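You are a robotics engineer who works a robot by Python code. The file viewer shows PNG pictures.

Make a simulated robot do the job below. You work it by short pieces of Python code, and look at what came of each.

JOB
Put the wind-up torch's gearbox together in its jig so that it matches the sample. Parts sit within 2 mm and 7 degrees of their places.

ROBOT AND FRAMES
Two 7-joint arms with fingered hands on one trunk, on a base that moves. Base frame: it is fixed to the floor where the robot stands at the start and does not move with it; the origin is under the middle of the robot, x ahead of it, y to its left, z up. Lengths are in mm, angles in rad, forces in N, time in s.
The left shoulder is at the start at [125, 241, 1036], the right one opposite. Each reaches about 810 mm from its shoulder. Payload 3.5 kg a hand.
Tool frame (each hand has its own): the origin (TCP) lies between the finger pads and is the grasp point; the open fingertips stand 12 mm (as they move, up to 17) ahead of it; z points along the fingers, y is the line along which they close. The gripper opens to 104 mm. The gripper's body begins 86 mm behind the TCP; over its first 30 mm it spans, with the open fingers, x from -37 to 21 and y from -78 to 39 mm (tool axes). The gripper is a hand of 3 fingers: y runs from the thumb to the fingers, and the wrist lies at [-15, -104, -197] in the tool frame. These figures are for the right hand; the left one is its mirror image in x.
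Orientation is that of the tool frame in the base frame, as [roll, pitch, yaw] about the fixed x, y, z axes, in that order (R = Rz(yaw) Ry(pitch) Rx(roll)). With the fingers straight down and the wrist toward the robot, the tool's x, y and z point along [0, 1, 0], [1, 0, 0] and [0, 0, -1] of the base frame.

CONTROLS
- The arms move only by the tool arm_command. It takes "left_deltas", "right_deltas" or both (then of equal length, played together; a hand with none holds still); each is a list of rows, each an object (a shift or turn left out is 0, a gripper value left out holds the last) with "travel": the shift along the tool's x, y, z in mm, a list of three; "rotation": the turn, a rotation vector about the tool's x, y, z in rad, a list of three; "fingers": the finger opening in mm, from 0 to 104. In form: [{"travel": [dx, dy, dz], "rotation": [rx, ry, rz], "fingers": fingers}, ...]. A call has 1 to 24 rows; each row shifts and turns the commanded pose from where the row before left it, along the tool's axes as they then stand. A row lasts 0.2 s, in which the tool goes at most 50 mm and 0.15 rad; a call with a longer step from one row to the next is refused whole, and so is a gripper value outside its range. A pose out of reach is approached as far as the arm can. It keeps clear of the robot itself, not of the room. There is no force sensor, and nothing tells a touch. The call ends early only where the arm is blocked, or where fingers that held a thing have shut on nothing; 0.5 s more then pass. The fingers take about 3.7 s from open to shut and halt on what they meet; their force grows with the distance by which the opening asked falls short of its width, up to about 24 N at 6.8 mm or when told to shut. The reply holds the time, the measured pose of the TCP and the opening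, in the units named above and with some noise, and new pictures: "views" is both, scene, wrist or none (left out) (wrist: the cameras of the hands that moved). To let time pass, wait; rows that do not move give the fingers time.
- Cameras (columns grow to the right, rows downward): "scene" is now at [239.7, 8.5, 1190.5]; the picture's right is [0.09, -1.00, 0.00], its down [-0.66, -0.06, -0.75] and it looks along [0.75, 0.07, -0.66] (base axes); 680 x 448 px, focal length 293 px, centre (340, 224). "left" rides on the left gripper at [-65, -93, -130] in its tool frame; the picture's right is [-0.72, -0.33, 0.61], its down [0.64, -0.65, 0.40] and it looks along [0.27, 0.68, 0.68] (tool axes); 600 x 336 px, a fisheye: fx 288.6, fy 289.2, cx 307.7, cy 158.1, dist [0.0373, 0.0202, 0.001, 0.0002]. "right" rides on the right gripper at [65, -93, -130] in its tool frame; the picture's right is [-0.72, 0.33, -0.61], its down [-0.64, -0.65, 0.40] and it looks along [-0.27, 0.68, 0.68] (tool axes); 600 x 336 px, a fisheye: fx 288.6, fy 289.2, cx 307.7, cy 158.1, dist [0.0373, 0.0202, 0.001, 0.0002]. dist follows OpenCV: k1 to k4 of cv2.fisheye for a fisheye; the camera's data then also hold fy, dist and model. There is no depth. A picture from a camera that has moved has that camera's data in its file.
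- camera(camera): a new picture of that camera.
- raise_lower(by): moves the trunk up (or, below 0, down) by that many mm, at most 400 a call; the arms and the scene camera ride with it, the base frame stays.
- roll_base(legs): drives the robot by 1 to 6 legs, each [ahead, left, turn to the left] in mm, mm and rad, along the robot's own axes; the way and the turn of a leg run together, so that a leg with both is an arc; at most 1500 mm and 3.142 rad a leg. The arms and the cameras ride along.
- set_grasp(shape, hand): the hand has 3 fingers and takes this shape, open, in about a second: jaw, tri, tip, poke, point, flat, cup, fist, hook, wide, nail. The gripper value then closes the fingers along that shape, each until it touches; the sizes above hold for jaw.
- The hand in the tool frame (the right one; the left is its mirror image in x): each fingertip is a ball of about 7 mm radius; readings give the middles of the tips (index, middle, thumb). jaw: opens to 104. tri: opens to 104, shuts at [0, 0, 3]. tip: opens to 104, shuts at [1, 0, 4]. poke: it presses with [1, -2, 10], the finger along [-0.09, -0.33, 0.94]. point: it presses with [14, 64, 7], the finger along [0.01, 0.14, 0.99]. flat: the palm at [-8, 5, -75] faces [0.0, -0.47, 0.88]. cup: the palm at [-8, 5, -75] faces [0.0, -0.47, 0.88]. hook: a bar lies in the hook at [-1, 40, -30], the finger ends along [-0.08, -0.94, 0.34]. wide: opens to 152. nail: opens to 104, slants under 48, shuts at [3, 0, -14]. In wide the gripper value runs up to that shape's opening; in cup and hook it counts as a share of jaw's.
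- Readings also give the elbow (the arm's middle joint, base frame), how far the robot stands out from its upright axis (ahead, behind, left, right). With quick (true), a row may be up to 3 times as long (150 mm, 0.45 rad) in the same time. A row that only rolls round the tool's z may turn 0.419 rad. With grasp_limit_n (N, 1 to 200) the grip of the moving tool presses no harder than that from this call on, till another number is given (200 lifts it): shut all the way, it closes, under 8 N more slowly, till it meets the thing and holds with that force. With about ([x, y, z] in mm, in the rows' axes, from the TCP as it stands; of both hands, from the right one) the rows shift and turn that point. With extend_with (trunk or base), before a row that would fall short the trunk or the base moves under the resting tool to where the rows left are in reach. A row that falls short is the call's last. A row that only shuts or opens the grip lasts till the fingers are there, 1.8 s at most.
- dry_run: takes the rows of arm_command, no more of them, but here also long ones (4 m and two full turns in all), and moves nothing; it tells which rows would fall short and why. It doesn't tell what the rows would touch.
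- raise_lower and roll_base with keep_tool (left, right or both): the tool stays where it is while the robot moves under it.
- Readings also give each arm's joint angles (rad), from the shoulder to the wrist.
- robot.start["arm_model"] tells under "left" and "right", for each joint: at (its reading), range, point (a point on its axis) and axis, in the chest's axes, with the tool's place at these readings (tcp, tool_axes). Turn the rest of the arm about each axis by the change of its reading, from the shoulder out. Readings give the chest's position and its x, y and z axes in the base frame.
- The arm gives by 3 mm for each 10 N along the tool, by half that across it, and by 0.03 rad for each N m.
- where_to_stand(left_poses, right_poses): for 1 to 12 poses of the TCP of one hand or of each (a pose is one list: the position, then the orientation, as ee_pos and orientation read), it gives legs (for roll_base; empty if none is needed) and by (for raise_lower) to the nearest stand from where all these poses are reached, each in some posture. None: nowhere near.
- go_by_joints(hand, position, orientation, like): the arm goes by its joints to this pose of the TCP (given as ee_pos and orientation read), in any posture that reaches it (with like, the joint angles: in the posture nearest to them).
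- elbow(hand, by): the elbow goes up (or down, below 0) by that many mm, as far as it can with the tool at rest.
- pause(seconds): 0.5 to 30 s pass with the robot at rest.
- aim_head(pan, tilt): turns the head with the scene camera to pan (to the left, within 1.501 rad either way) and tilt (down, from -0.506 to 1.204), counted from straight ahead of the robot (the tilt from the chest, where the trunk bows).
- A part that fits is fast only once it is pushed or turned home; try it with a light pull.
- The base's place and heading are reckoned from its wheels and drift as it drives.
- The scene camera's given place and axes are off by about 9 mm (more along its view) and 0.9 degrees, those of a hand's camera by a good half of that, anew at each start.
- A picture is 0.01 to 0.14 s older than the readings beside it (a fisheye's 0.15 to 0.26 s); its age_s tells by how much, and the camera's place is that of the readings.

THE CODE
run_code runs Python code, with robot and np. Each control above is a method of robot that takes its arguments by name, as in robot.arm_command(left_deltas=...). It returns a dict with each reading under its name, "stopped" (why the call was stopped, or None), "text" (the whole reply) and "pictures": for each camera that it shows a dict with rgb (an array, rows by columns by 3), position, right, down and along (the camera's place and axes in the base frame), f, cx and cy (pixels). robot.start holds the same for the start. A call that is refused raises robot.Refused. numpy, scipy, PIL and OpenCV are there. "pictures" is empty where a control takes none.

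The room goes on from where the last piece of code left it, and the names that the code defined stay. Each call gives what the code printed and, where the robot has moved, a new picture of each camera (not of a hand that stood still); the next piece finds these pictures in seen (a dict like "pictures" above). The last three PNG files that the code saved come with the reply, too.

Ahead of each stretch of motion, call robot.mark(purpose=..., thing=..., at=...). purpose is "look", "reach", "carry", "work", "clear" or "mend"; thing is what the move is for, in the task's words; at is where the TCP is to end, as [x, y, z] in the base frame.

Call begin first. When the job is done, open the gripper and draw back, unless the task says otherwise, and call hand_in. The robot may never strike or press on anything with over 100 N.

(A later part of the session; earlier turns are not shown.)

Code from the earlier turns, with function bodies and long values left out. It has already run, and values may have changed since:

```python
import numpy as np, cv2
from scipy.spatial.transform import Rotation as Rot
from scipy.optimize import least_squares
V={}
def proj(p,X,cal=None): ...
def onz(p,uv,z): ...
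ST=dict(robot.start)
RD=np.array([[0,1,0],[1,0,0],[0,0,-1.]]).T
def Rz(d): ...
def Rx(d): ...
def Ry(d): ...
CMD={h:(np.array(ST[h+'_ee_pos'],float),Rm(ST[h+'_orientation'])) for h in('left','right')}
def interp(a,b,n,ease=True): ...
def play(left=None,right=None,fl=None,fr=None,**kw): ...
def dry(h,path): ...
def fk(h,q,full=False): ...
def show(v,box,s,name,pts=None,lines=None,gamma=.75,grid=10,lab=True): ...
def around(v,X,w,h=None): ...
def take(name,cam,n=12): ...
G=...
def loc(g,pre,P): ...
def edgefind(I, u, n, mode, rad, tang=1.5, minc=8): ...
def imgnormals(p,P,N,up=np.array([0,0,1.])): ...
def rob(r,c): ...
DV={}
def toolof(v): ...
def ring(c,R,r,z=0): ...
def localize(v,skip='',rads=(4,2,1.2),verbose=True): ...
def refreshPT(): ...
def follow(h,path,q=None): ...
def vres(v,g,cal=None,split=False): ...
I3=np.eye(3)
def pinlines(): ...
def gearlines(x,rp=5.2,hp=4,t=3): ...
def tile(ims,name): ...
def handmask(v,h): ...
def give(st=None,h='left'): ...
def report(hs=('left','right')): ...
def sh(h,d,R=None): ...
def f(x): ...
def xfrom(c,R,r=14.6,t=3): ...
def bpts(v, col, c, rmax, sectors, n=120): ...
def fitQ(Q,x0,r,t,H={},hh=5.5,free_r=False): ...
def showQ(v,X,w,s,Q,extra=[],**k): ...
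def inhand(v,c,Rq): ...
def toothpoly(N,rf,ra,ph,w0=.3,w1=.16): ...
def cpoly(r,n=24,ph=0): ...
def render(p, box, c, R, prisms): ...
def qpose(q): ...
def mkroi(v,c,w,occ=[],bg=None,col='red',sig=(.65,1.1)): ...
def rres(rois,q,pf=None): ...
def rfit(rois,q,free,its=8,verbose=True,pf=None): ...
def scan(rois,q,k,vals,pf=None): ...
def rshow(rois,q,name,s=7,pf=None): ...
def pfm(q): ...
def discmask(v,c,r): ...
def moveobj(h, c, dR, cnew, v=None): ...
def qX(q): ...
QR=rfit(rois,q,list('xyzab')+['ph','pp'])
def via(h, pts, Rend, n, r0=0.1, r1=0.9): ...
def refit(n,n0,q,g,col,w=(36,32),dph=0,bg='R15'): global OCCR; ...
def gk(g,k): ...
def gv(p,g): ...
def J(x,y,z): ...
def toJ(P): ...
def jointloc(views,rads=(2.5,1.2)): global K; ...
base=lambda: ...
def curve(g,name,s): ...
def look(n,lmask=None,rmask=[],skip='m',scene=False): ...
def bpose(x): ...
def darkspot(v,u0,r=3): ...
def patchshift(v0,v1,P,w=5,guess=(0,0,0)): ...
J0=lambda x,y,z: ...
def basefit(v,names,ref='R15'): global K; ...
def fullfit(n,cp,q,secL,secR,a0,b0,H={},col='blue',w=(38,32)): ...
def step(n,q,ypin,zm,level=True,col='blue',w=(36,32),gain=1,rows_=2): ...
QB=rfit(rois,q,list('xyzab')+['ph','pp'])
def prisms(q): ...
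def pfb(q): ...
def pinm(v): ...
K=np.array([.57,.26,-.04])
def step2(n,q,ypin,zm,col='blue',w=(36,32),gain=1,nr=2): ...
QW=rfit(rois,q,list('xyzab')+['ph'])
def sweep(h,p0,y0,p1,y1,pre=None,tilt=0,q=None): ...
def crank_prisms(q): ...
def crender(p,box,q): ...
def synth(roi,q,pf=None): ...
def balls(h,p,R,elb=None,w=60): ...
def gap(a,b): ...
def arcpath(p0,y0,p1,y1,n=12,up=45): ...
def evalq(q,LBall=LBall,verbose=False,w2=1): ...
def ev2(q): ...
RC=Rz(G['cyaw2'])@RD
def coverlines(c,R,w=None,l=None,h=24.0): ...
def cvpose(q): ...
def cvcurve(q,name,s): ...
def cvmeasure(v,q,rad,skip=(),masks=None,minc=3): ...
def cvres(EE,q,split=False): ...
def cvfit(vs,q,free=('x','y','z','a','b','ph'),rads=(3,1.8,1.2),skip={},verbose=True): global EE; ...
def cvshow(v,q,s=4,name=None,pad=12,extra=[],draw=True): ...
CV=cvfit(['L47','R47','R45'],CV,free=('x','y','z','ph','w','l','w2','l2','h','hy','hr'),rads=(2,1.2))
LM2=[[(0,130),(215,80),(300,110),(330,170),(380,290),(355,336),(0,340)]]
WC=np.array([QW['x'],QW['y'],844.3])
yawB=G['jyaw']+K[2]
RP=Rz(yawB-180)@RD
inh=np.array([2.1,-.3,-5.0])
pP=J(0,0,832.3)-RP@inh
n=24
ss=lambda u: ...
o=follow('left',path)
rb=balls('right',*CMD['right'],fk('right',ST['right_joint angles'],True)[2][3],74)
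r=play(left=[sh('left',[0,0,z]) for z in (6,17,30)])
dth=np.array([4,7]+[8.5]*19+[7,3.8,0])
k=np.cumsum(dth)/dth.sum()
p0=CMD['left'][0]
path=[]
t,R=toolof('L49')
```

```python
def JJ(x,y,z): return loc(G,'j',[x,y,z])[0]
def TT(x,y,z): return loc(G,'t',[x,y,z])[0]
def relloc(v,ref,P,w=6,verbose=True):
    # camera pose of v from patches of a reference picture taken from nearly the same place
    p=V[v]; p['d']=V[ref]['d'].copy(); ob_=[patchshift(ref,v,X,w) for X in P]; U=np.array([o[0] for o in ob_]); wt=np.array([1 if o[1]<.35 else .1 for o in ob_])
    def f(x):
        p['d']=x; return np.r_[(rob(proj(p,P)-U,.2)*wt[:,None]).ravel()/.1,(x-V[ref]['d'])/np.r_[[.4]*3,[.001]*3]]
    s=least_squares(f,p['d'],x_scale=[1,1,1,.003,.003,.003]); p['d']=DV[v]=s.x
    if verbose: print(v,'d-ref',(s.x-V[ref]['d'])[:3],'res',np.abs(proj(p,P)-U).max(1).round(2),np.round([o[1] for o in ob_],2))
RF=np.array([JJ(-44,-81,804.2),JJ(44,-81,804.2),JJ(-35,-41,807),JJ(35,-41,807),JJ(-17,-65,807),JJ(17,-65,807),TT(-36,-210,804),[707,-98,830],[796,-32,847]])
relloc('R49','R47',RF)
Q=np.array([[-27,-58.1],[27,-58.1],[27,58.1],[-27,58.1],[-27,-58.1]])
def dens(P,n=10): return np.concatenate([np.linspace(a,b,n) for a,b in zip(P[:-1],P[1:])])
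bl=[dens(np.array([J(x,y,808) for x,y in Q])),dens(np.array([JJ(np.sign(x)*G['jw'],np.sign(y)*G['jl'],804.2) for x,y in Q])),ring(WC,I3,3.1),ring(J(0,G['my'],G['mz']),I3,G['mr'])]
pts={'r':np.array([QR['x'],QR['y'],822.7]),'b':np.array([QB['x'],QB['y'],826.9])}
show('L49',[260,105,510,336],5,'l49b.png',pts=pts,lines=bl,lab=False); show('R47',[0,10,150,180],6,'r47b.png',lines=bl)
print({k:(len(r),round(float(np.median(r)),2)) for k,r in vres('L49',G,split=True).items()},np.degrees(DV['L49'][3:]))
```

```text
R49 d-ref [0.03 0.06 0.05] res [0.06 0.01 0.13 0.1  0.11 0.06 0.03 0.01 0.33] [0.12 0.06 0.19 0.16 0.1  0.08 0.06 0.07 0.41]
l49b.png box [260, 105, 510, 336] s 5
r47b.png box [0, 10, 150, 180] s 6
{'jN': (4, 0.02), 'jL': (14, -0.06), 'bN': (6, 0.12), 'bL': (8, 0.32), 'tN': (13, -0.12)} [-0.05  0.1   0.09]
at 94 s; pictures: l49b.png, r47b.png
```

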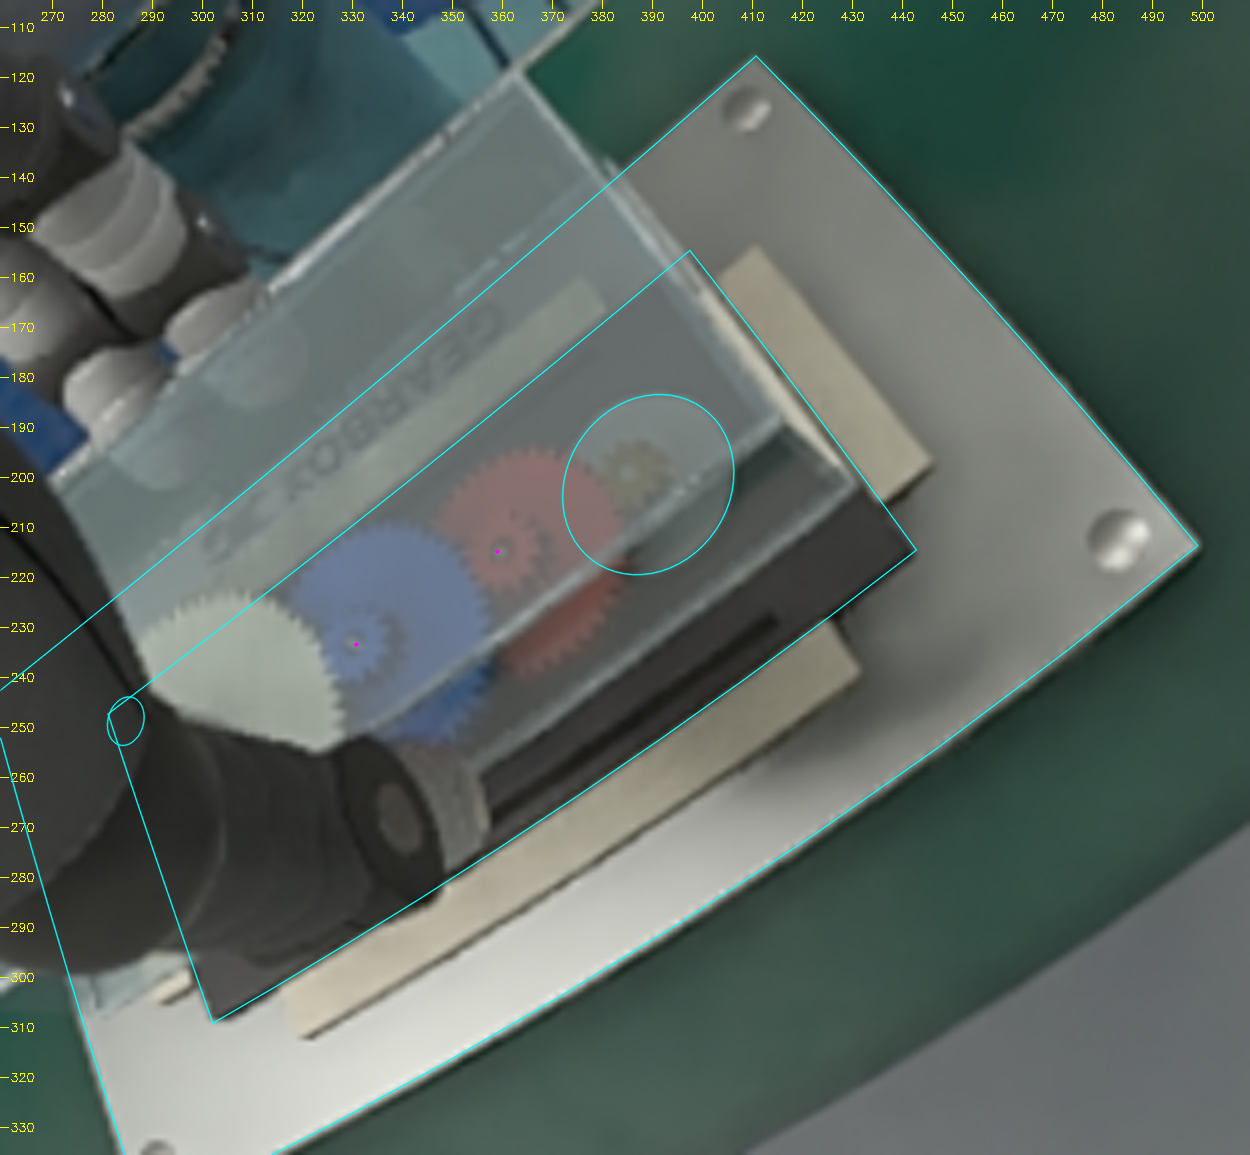

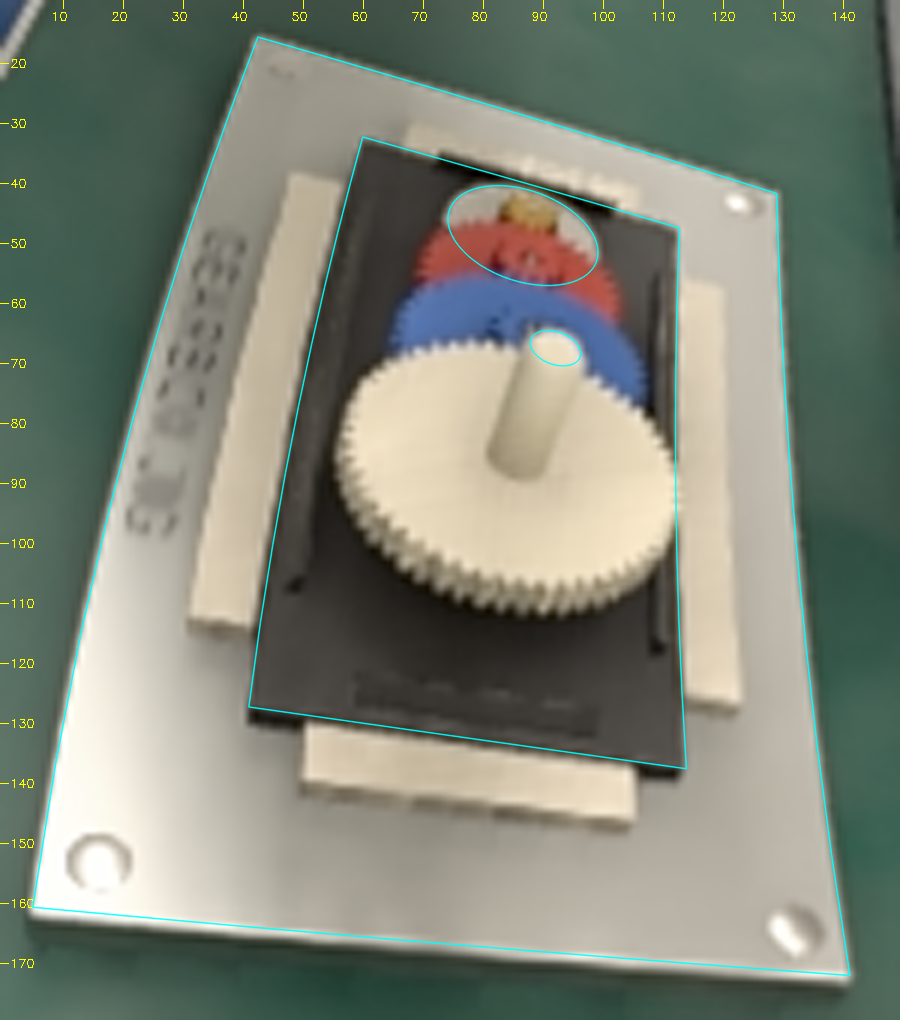

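```python
V['L49']['cmask']=V['L48']['cmask']; V['R49']['cmask']=[]
q0={**CV,'x':598.07,'y':61.54,'z':855.2,'ph':yawB-180}
def cvrep(q):
    c,R=cvpose(q); print('top J',toJ(c),'hole-shaft',(c+R@[0,q['hy'],0]-WC),'rim J',toJ(c+R@[0,0,-24.3]),'dyaw',round(q['ph']-(yawB-180),2),'tilt',round(q['a'],2),round(q['b'],2))
qL=cvfit(['L49'],q0,rads=(1.8,1.2)); cvrep(qL)
t,R=inhand('L49',*cvpose(qL)); print(t,np.degrees(Rot.from_matrix(RD@R).as_rotvec()))
qR=cvfit(['R49'],q0); cvrep(qR)
CV49=cvfit(['L49','R49'],qR,rads=(1.8,1.2)); cvrep(CV49)
tile([cvshow('L49',CV49,3),cvshow('R49',CV49,6)],'cv49.png')
```

```text
x=599.30(0.65) y=61.49(0.24) z=857.59(1.28) a=0.29(1.71) b=-0.77(0.28) ph=-182.43(0.89) mad 0.17
{'LtN': (10, 0.32), 'LtF': (6, 0.11), 'LtR': (4, -0.02), 'LbN': (10, -0.12), 'LbF': (6, -0.23)}
top J [  0.    -0.26 857.59] hole-shaft [ 0.26 -0.84 13.12] rim J [  0.32  -0.12 833.29] dyaw 0.3 tilt 0.29 -0.77
[ 2.1  -1.54 -7.4 ] [-0.28  0.41  0.08]
x=599.02(0.17) y=61.01(0.40) z=855.50(0.32) a=0.39(0.12) b=-0.38(0.27) ph=-182.92(0.12) mad 0.15
{'RtN': (21, -0.01), 'RtL': (11, 0.02), 'RbN': (10, -0.05), 'RbF': (5, -0.13), 'RbL': (11, 0.04), 'RbR': (6, -0.06), 'Rh': (14, -0.16)}
top J [ -0.26  -0.75 855.5 ] hole-shaft [-0.27 -1.31 10.99] rim J [ -0.11  -0.58 831.2 ] dyaw -0.18 tilt 0.39 -0.38
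x=598.73(0.06) y=61.32(0.07) z=855.99(0.09) a=1.11(0.09) b=-0.56(0.14) ph=-182.61(0.08) mad 0.19
{'LtN': (9, 0.04), 'LtF': (5, 0.63), 'LtR': (9, 0.23), 'LbN': (11, -0.08), 'LbF': (8, -0.07), 'LbR': (10, -0.26), 'RtN': (19, 0.05), 'RtL': (11, 0.09), 'RbN': (9, -0.02), 'RbF': (3, 0.03), 'RbL': (12, 0.34), 'RbR': (3, -0.16), 'Rh': (14, -0.11)}
top J [ -0.56  -0.46 855.99] hole-shaft [-0.39 -1.   11.1 ] rim J [ -0.34   0.03 831.7 ] dyaw 0.13 tilt 1.11 -0.56
None box [223, 107, 442, 320] s 3
None box [32, 0, 145, 127] s 6
at 94 s; pictures: cv49.png
```

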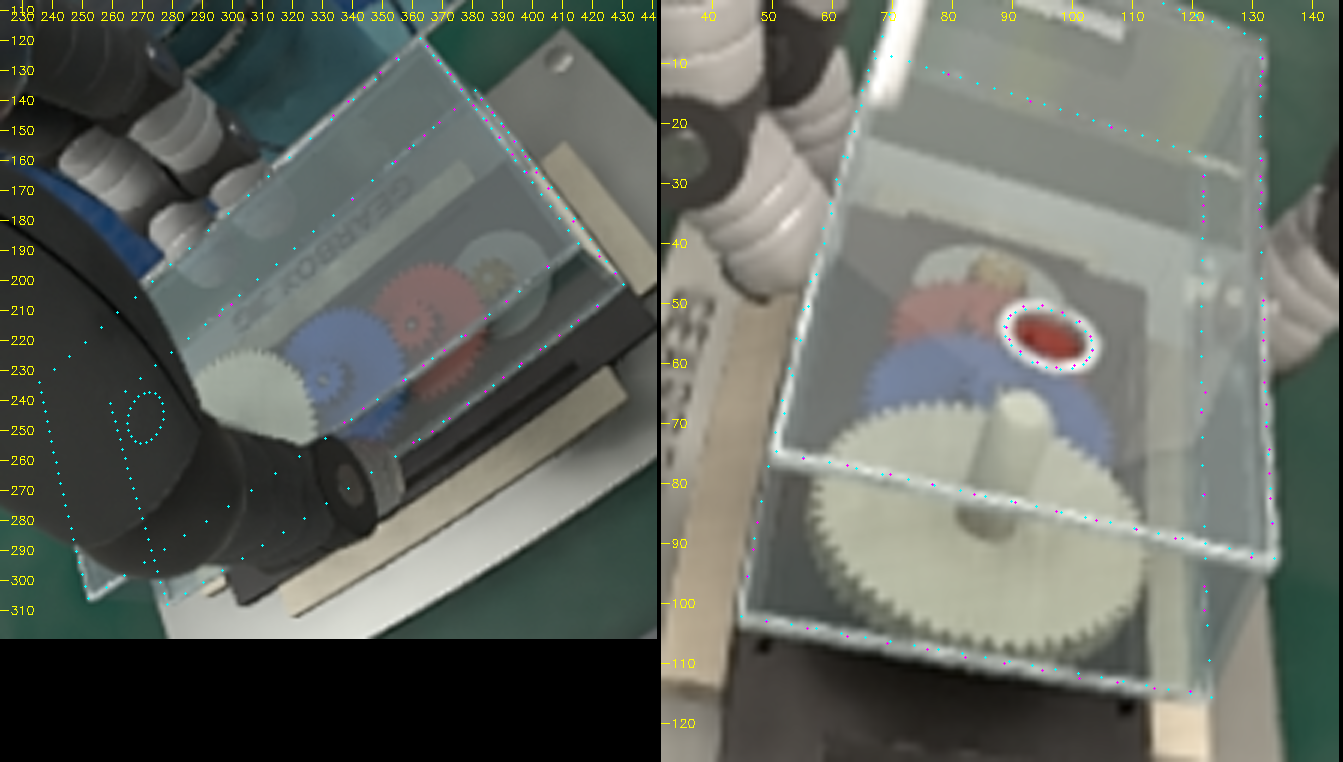

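```python
c,R=cvpose(CV49)
tg=moveobj('left',c,Rx(-.3)@Ry(.35),c+[.4,.65,-8.3])
play(left=interp(CMD['left'],tg,3)+[tg]*2)
def look2(n,q,skipR=()):
    l,r='L%d'%n,'R%d'%n; take(l,'left'); take(r,'right')
    V[l]['K']=V[r]['K']=K.copy(); V[l]['mask']=LM2; DV[l]=DV['L%d'%(n-1)].copy(); localize(l,'mchs',verbose=False); relloc(r,'R47',RF[:8])
    V[l]['cmask']=V['L48']['cmask']; V[r]['cmask']=[]
    t,R=toolof(l); print('by hand J',toJ(t+R@inh),np.degrees(Rot.from_matrix(R@RP.T).as_rotvec()),{k:(len(x),round(float(np.median(x)),2)) for k,x in vres(l,G,split=True).items()})
    q=cvfit([r],q,rads=(2.4,1.5,1.2)); cvrep(q)
    q2=cvfit([l,r],q,rads=(1.8,1.2),verbose=False); cvrep(q2)
    tile([cvshow(r,q,6),show(r,around(r,WC-[0,0,4],22,26),14,None,gamma=1.2)],'cv%d.png'%n)
    return q,q2
CV50,CV50b=look2(50,{**qR,'x':qR['x']+.4,'y':qR['y']+.65,'z':qR['z']-8.3})
```

```text
left cmd [599.48  64.48 841.98] meas-cmd [1.12 0.92 0.32] fk-cmd [0.67 0.02 0.07] [ 0.29 -0.14 -0.03] w 47.6 [[-6.5, 30.9, 3.8], [10.1, 32.0, 4.4], [-0.5, -31.9, 3.3]] q [1.922, 0.19, -1.644, 1.229, 2.197, -1.874, -2.079]
t 95.3 stopped None chest [217.5, -0.2, 1041.5]
L50 [698.1 125.7 970.7] in tool [ -64.52  -94.08 -128.9 ] [-0.12  0.15 -0.07] in cmd [ -65.15  -94.83 -129.63]
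R50 [ 551.8 -147.8  986.6] in tool [  64.12  -93.01 -131.26] [-0.1  -0.05  0.09] in cmd [  65.17  -92.74 -130.42]
   tool [597.92  64.27 841.56] minus cmd [-1.56 -0.21 -0.42] [ 0.29 -0.02  0.21]
R50 d-ref [-0.02  0.02  0.02] res [0.08 0.01 0.41 0.21 0.18 0.02 0.02 0.01] [0.09 0.07 0.37 0.42 0.17 0.05 0.02 0.06]
by hand J [ -1.17   0.36 846.56] [-0.01  0.33  0.21] {'jN': (4, -0.03), 'jL': (14, 0.02), 'bN': (5, 0.07), 'bL': (5, -0.2), 'tN': (13, -0.07)}
x=599.14(0.12) y=60.81(0.41) z=848.33(0.31) a=-1.08(0.12) b=-0.47(0.26) ph=-183.54(0.13) mad 0.16
{'RtN': (15, -0.12), 'RtF': (5, -0.11), 'RtL': (11, 0.03), 'RtR': (7, -0.08), 'RbN': (10, 0.27), 'RbF': (4, -0.04), 'RbL': (11, 0.12), 'RbR': (9, 0.12), 'Rh': (12, 0.08)}
top J [ -0.13  -0.94 848.33] hole-shaft [-0.48 -1.48  4.57] rim J [  0.09  -1.39 824.03] dyaw -0.81 tilt -1.08 -0.47
top J [ -0.42  -0.72 848.15] hole-shaft [-0.45 -1.26  4.39] rim J [ -0.42  -1.15 823.86] dyaw -0.21 tilt -1.03 0.05
None box [30, 0, 142, 134] s 6
None box [68, 45, 112, 97] s 14
at 95 s; pictures: scene, left, cv50.png
```

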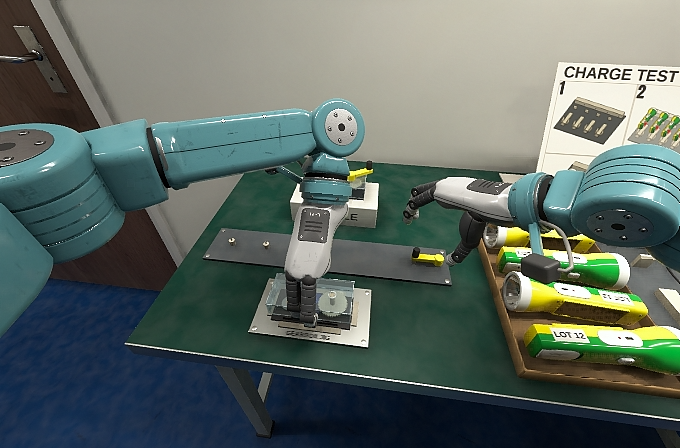

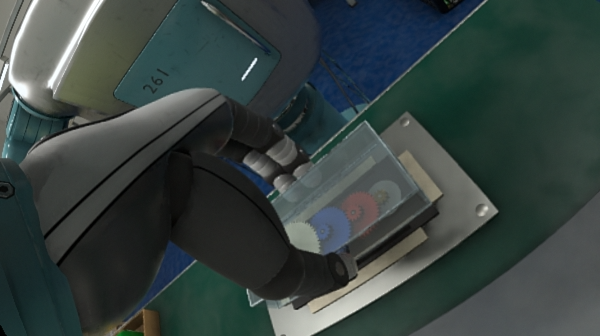

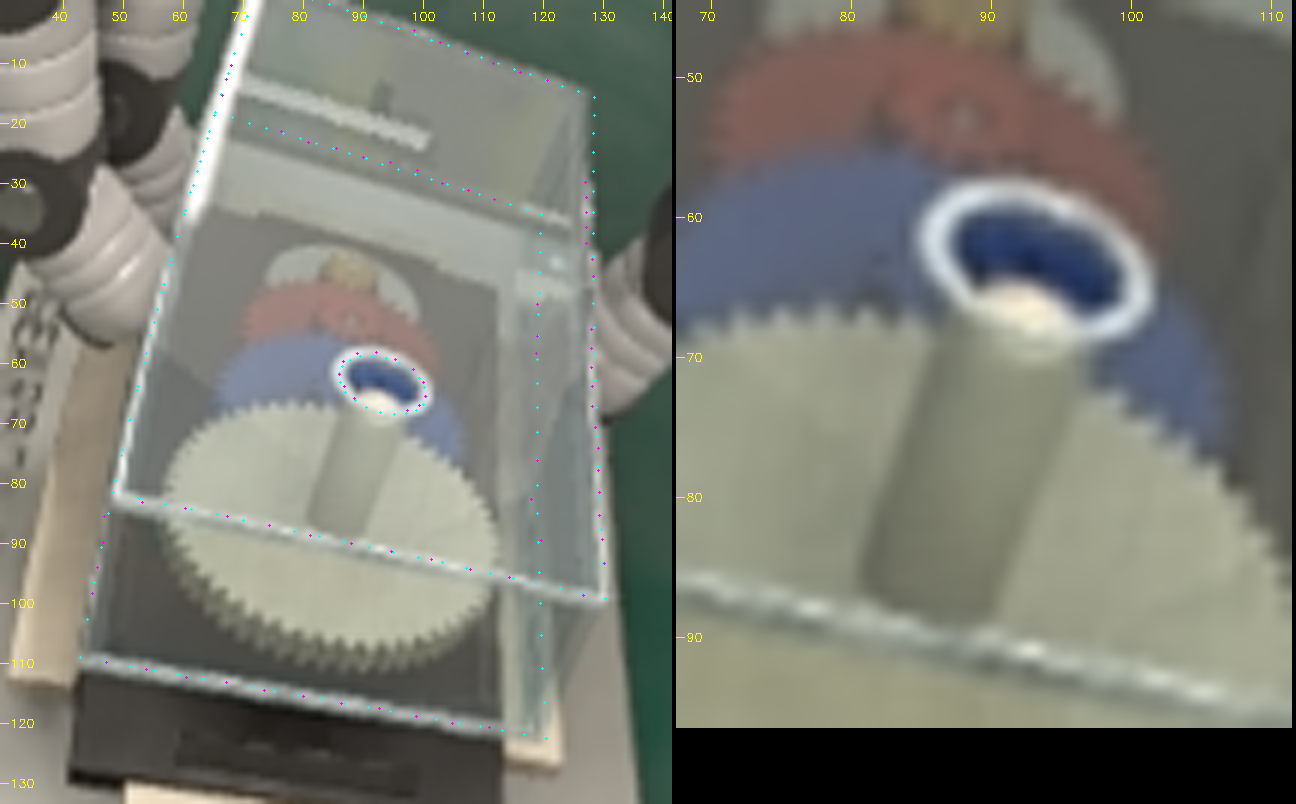

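```python
take('S50','scene',16); V['S50']['K']=K.copy(); V['S50']['mask']=[[(268,268),(358,272),(358,320),(268,318)]]+handmask('S50','left')+handmask('S50','right')
localize('S50','mch')
EE={}
tile([cvshow('S50',CV50b,9,draw=True,pad=6,extra=[ring(WC,I3,3.1)]),show('S50',around('S50',WC-[0,0,4],16,18),18,None,gamma=1.2)],'s50.png')
tile([show(v,[235,110,445,315],3,None,gamma=.7) for v in('L48','L49','L50')],'l4850.png')
for v in ('L49','L50'):
    t,R=toolof(v); c=t+R@inh; Rq=R@RD.T; n_=xfrom(c,Rq)
    q=cvfit([v],{**CV,'x':c[0],'y':c[1],'z':c[2],'a':np.degrees(n_[3]),'b':np.degrees(n_[4]),'ph':np.degrees(np.arctan2(Rq[1,0],Rq[0,0]))-360},rads=(2,1.2),free=('x','y','a','b','ph')); cvrep(q)
    t,R=inhand(v,*cvpose(q)); print(t,np.degrees(Rot.from_matrix(RD@R).as_rotvec()))
```

```text
S50 d [-0.12  0.13 -0.17] [-0.01 -0.02 -0.01] mad 0.09 {'jN': (24, -0.03), 'jF': (3, 0.12), 'jL': (13, -0.01), 'jR': (14, -0.04), 'tN': (27, 0.03), 'tF': (27, -0.07), 'tL': (9, 0.05), 'tR': (4, -0.02), 'sN': (6, 0.03), 'sR': (9, 0.14)}
None box [260, 266, 360, 328] s 9
None box [316, 279, 348, 315] s 18
None box [235, 110, 445, 315] s 3
None box [235, 110, 445, 315] s 3
None box [235, 110, 445, 315] s 3
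x=598.22(0.12) y=60.51(0.15) a=2.75(0.42) b=-0.80(0.19) ph=-183.45(0.26) mad 0.16
{'LtN': (10, 0.07), 'LtF': (6, 0.45), 'LbN': (10, -0.01), 'LbF': (10, -0.05), 'LbR': (12, 0.02)}
top J [ -1.03  -1.29 855.18] hole-shaft [-1.33 -1.75  9.42] rim J [ -0.74  -0.11 830.91] dyaw -0.72 tilt 2.75 -0.8
[ 3.12 -0.5  -5.  ] [-2.74  0.31 -0.94]
x=598.55(0.15) y=62.35(0.07) a=0.18(0.38) b=0.14(0.21) ph=-182.84(0.22) mad 0.13
{'LtN': (10, 0.02), 'LtF': (6, -0.02), 'LtR': (12, -0.07), 'LbN': (10, -0.14), 'LbF': (6, -0.04), 'LbR': (6, 0.77)}
top J [ -0.79   0.57 846.56] hole-shaft [-0.7   0.04  2.17] rim J [ -0.85   0.64 822.26] dyaw -0.11 tilt 0.18 0.14
[ 1.89 -0.68 -5.  ] [-0.2   0.18 -0.31]
at 95 s; pictures: s50.png, l4850.png
```

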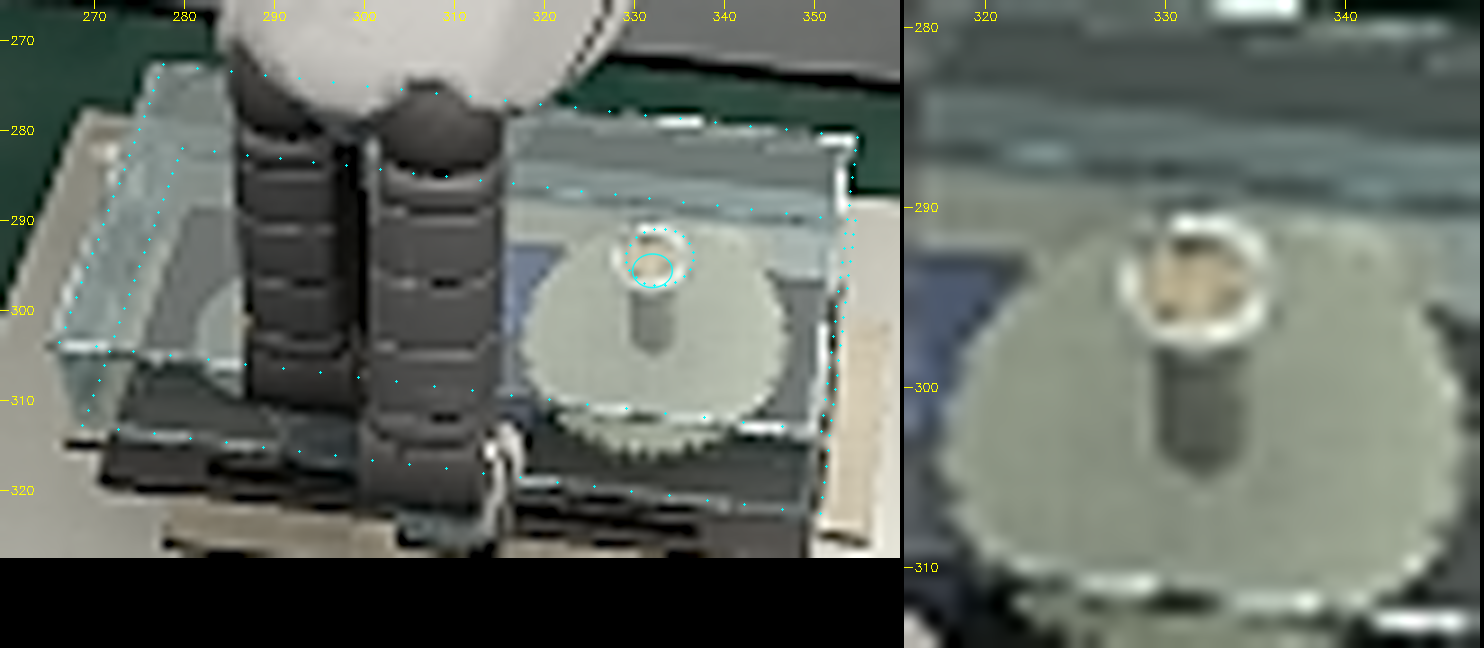

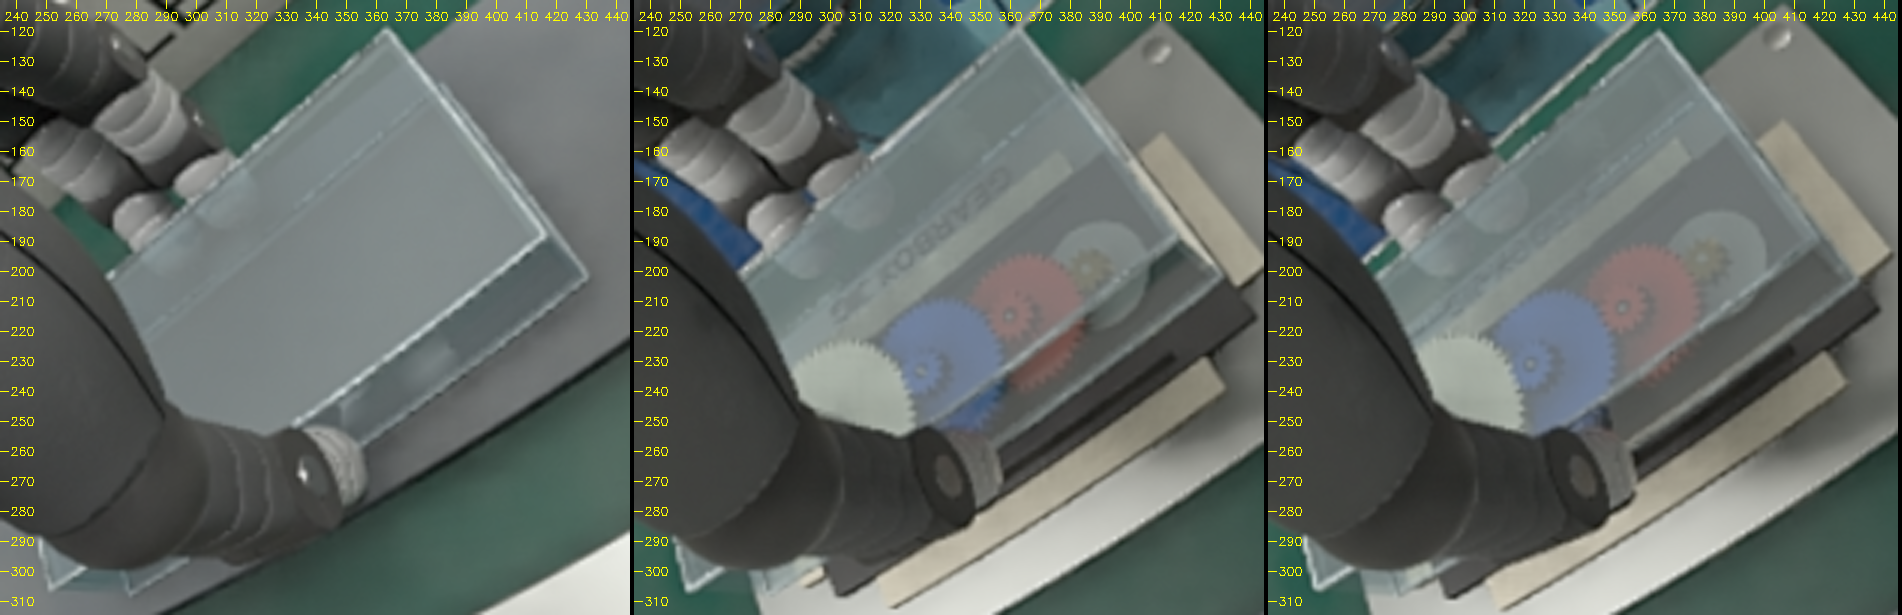

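```python
def ringfit(v,c,r=5.25,rad=1.5):
    p=V[v]; I=p['rgb'].mean(2); c=np.array(c,float)
    for it in range(3):
        s=np.linspace(-1,1,24,endpoint=False); N=np.c_[np.cos(np.pi*s),np.sin(np.pi*s),0*s]; U,nn=imgnormals(p,c+r*N,N)
        E=[(Ni,e,n_) for Ni,u,n_ in zip(N,U,nn) for e in [edgefind(I,u,n_,0,rad,.6,3)] if e is not None]
        Nn,Ee,nn=[np.array(x) for x in zip(*E)]
        so=least_squares(lambda x:rob(((Ee-proj(p,c+[x[0],x[1],0]+(r+x[2])*Nn))*nn).sum(1),.2),np.zeros(3)); c[:2]+=so.x[:2]; r+=so.x[2]
    return proj(p,c)[0],r,len(E)
uR=ringfit('R50',WC+[0,0,3.5]); uS=ringfit('S50',WC+[0,0,3.5]); print(uR,uS)
for z in(846.5,847,847.5,848): print(z,onz(V['R50'],uR[0],z)-WC,onz(V['S50'],uS[0],z)-WC)
V['S50']['cmask']=[[(283,260),(320,260),(320,328),(283,328)]]
q3=cvfit(['L50','R50','S50'],{**CV50,'y':62.2,'z':847.2,'a':0,'b':0,'ph':-182.8},rads=(1.5,1.2)); cvrep(q3)
V['S47']['K']=K.copy(); V['S47']['cov']='2'; V['S47']['mask']=[]; localize('S47','mchs')
for v in('R47','S47','S50'):
    rfit([mkroi(v,WC-[0,0,14],36 if v[0]=='R' else 19,col=None)],QW,['x','y'])
```

```text
(array([93.35, 63.17]), np.float64(5.251099548092009), 22) (array([331.7 , 293.99]), np.float64(5.245280860412213), 23)
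846.5 [0.18 2.24 2.2 ] [1.08 0.51 2.2 ]
847 [0.04 1.57 2.7 ] [0.73 0.47 2.7 ]
847.5 [-0.11  0.9   3.2 ] [0.39 0.43 3.2 ]
848 [-0.25  0.24  3.7 ] [0.04 0.39 3.7 ]
x=598.96(0.06) y=62.30(0.11) z=847.44(0.10) a=-0.73(0.09) b=0.19(0.15) ph=-182.57(0.10) mad 0.21
{'LtN': (10, -0.12), 'LtF': (5, -0.05), 'LtR': (4, 0.14), 'LbN': (9, -0.32), 'LbF': (6, -0.06), 'RtN': (19, 0.1), 'RtL': (11, 0.07), 'RtR': (5, -0.19), 'RbF': (4, 0.35), 'RbL': (12, 0.51), 'RbR': (9, -0.22), 'Rh': (12, 0.16), 'StN': (8, -0.36), 'StF': (12, -0.46), 'StR': (8, 0.2), 'SbF': (13, -0.14), 'SbR': (4, 0.18), 'Sh': (13, 0.03)}
top J [ -0.38   0.54 847.44] hole-shaft [-0.15 -0.02  3.52] rim J [ -0.45   0.22 823.14] dyaw 0.17 tilt -0.73 0.19
S47 d [-0.22  0.16 -0.16] [-0.02 -0.03 -0.02] mad 0.1 {'jN': (24, -0.04), 'jF': (24, 0.03), 'jL': (14, -0.05), 'jR': (14, 0.06), 'bF': (15, -0.01), 'bL': (9, 0.09), 'bR': (8, -0.22), 'tN': (44, 0.02), 'tF': (42, -0.04), 'tL': (9, 0.05), 'tR': (8, 0.03)}
x=597.74(0.03) y=32.33(0.04) rms 6.949 J [ -0.17 -29.45 824.93]
x=597.52(0.12) y=32.09(0.15) rms 9.143 J [ -0.38 -29.71 824.93]
x=597.83(0.17) y=32.58(0.20) rms 8.431 J [ -0.09 -29.2  824.93]
at 95 s; pictures: none, as the robot has not moved
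```

```python
tg=moveobj('left',WC+[0,0,3.7],Rx(.35),WC+[.15,-.15,3.7-9.5])
a=CMD['left']; path=[(a[0]+(tg[0]-a[0])*[min(1,3*s),min(1,3*s),s],tg[1]) for s in(.12,.26,.42,.6,.8,1)]
play(left=path+[tg]*2)
def look3(n,q):
    q1,q2=look2(n,q); s_='S%d'%n; take(s_,'scene',12); V[s_]['K']=K.copy(); V[s_]['mask']=V['S50']['mask']; V[s_]['cmask']=V['S50']['cmask']; localize(s_,'mch',verbose=False)
    q3=cvfit(['L%d'%n,'R%d'%n,s_],q2,rads=(1.5,1.2),verbose=False); cvrep(q3)
    tile([show('L%d'%n,[235,110,465,325],3,None,gamma=.7),cvshow(s_,q3,8,pad=6,draw=False)],'ls%d.png'%n)
    return q3
CV51=look3(51,{**q3,'z':q3['z']-9.3,'a':-.35})
```

```text
left cmd [599.63  64.36 832.68] meas-cmd [ 0.77  0.34 -0.08] fk-cmd [0.68 0.45 0.01] [-0.05 -0.06  0.04] w 47.7 [[-6.5, 30.9, 3.8], [10.9, 31.9, 3.7], [-0.5, -31.9, 3.3]] q [1.904, 0.19, -1.648, 1.227, 2.182, -1.864, -2.086]
t 97.0 stopped None chest [217.5, -0.2, 1041.5]
L51 [698.5 125.9 961.8] in tool [ -65.7   -94.64 -129.57] [-0.16  0.07 -0.05] in cmd [ -66.26  -95.03 -129.67]
R51 [ 551.8 -147.8  986.6] in tool [  64.12  -93.01 -131.26] [-0.1  -0.04  0.09] in cmd [  65.17  -92.74 -130.42]
   tool [598.11  64.19 832.3 ] minus cmd [-1.52 -0.18 -0.38] [-0.02 -0.04  0.25]
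R51 d-ref [-0.03  0.02  0.01] res [0.08 0.01 0.6  0.98 0.13 0.02 0.02 0.01] [0.08 0.07 0.44 0.62 0.16 0.06 0.02 0.06]
by hand J [ -0.99   0.28 837.29] [0.03 0.31 0.25] {'jN': (4, -0.03), 'jL': (14, -0.02), 'bN': (5, 0.09), 'tN': (12, -0.15)}
x=599.22(0.21) y=60.88(0.63) z=839.12(0.52) a=-1.90(0.18) b=-0.08(0.30) ph=-183.33(0.19) mad 0.23
{'RtN': (18, -0.1), 'RtF': (7, -0.06), 'RtL': (11, -0.11), 'RtR': (11, -0.01), 'RbN': (5, -0.01), 'RbL': (12, 0.11), 'RbR': (3, 0.97), 'Rh': (8, -0.48)}
top J [ -0.05  -0.87 839.12] hole-shaft [-0.28 -1.41 -4.19] rim J [  0.02  -1.67 814.83] dyaw -0.59 tilt -1.9 -0.08
top J [ -0.17  -0.67 838.96] hole-shaft [-0.2  -1.21 -4.39] rim J [ -0.23  -1.45 814.67] dyaw -0.23 tilt -1.83 0.23
None box [29, 0, 138, 142] s 6
None box [68, 45, 112, 97] s 14
top J [ -0.2   -0.39 838.7 ] hole-shaft [-0.12 -0.94 -4.64] rim J [ -0.27  -1.17 814.41] dyaw -0.04 tilt -1.83 0.25
None box [235, 110, 465, 325] s 3
None box [261, 270, 360, 331] s 8
at 97 s; pictures: scene, left, cv51.png, ls51.png
```

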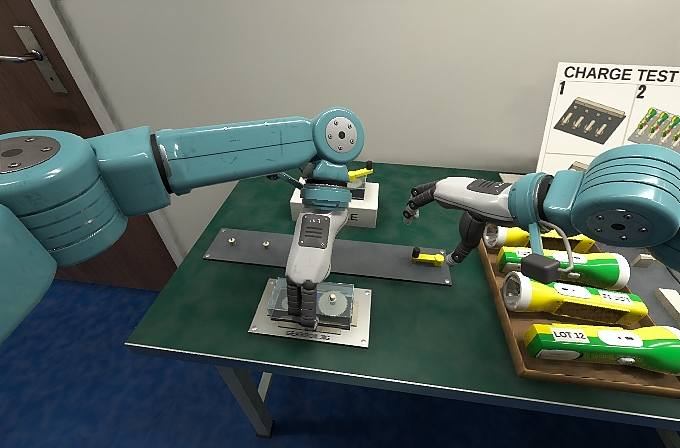

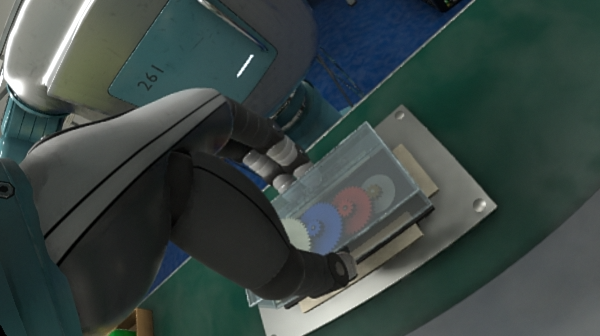

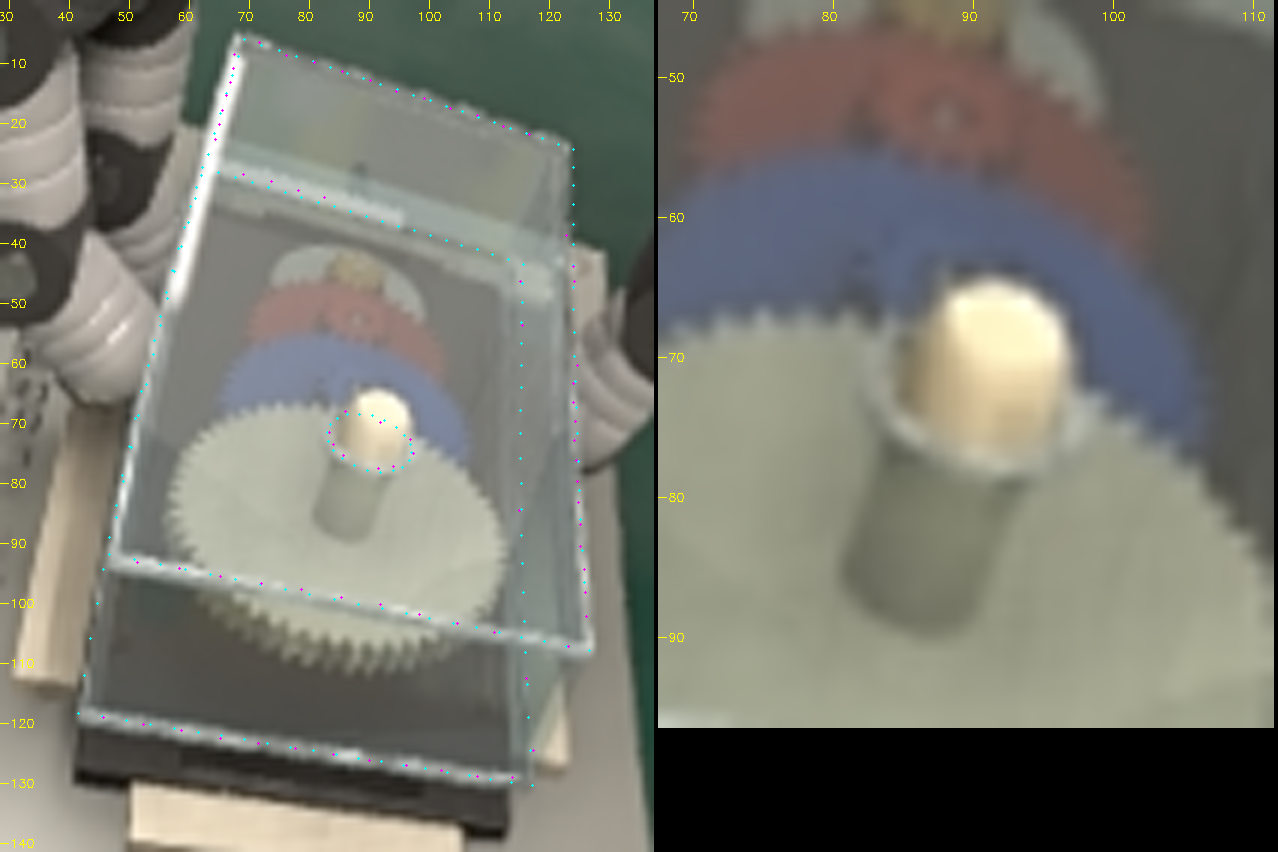

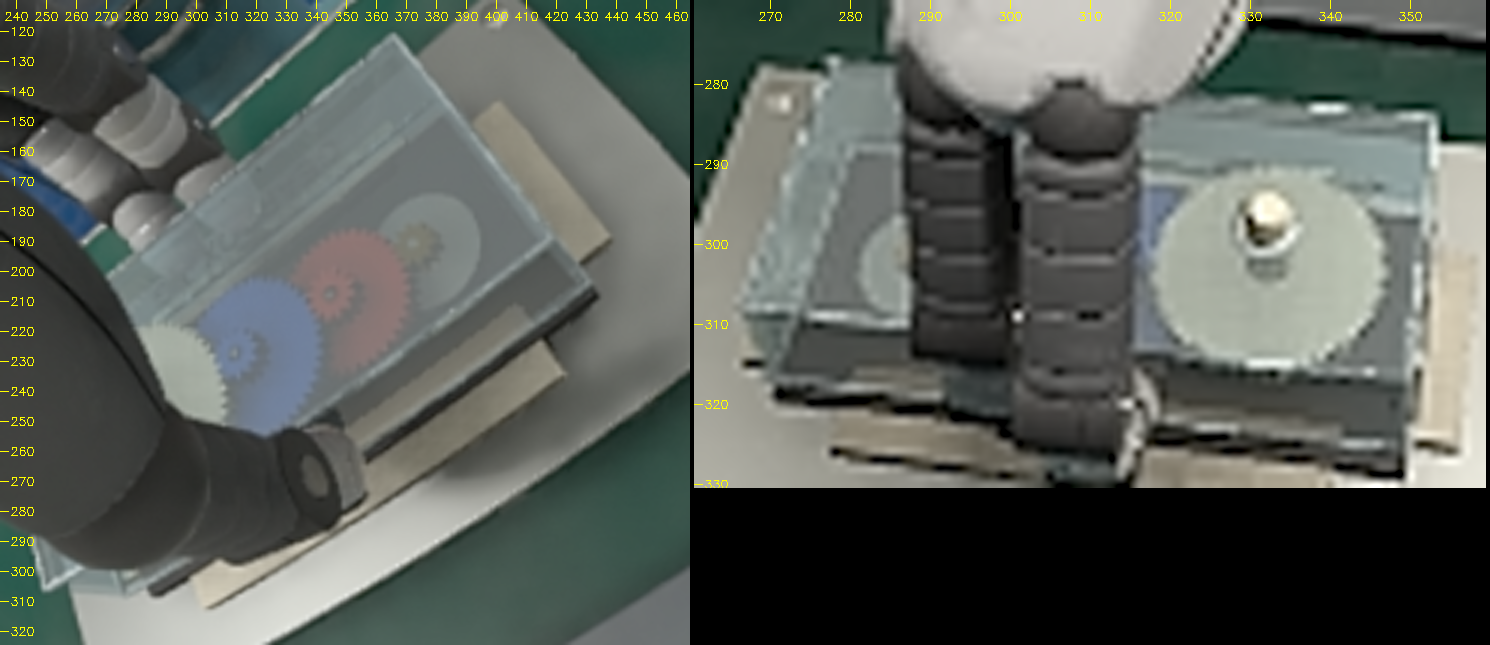

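```python
hc=WC+[0,0,-4.6]
tg=moveobj('left',hc,Rx(1.3),hc+[.2,.15,-6.8])
a=CMD['left']; path=[(a[0]+(tg[0]-a[0])*[min(1,3*s),min(1,3*s),s],Rx(1.3*min(1,3*s))@a[1]) for s in(.1,.24,.4,.6,.8,1)]
play(left=path+[tg]*2)
CV52=look3(52,{**CV51,'z':CV51['z']-6,'a':-.5,'y':CV51['y']+.4})
```

```text
left cmd [599.83  64.67 826.6 ] meas-cmd [0.67 0.73 1.5 ] fk-cmd [1.59 0.7  1.76] [ 0.15 -0.15  0.  ] w 47.7 [[-6.5, 30.9, 3.8], [10.9, 31.9, 3.7], [-0.5, -31.9, 3.3]] q [1.899, 0.173, -1.658, 1.208, 2.169, -1.874, -2.082]
t 98.9 stopped None chest [217.4, -0.3, 1041.6]
L52 [698.  121.9 957.5] in tool [ -64.19  -94.01 -128.39] [-0.06  0.04 -0.16] in cmd [ -64.88  -94.39 -130.11]
R52 [ 551.7 -147.8  986.6] in tool [  64.22  -92.9  -131.29] [-0.14 -0.06  0.03] in cmd [  65.24  -92.81 -130.44]
   tool [598.46  64.02 827.78] minus cmd [-1.37 -0.65  1.17] [ 0.04 -0.01  0.12]
R52 d-ref [ 0.04  0.05 -0.02] res [0.05 0.07 0.37 0.51 0.2  0.02 0.03 0.01] [0.09 0.07 0.23 0.55 0.17 0.07 0.05 0.07]
by hand J [ -0.62   0.01 832.72] [1.39 0.35 0.12] {'jN': (4, 0.05), 'jL': (14, 0.0), 'tN': (12, -0.02)}
x=598.90(0.26) y=60.83(0.63) z=834.84(0.58) a=0.20(0.15) b=1.66(0.28) ph=-181.45(0.15) mad 0.19
{'RtN': (13, 0.06), 'RtL': (11, 0.07), 'RtR': (7, -0.66), 'RbN': (13, -0.28), 'RbL': (12, -0.0), 'RbR': (8, 0.1), 'Rh': (10, -0.28)}
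top J [ -0.37  -0.93 834.84] hole-shaft [ 0.37 -1.51 -9.54] rim J [ -1.07  -0.88 810.55] dyaw 1.28 tilt 0.2 1.66
top J [  0.19   0.45 833.46] hole-shaft [  0.99  -0.16 -10.97] rim J [ -0.54   0.54 809.18] dyaw 1.29 tilt 0.29 1.71
None box [29, 0, 137, 147] s 6
None box [68, 45, 112, 97] s 14
top J [  0.31  -0.17 833.99] hole-shaft [  0.6   -0.76 -10.34] rim J [  0.09  -0.15 809.69] dyaw 0.35 tilt 0.07 0.52
None box [235, 110, 465, 325] s 3
None box [261, 272, 359, 333] s 8
at 99 s; pictures: scene, left, cv52.png, ls52.png
```

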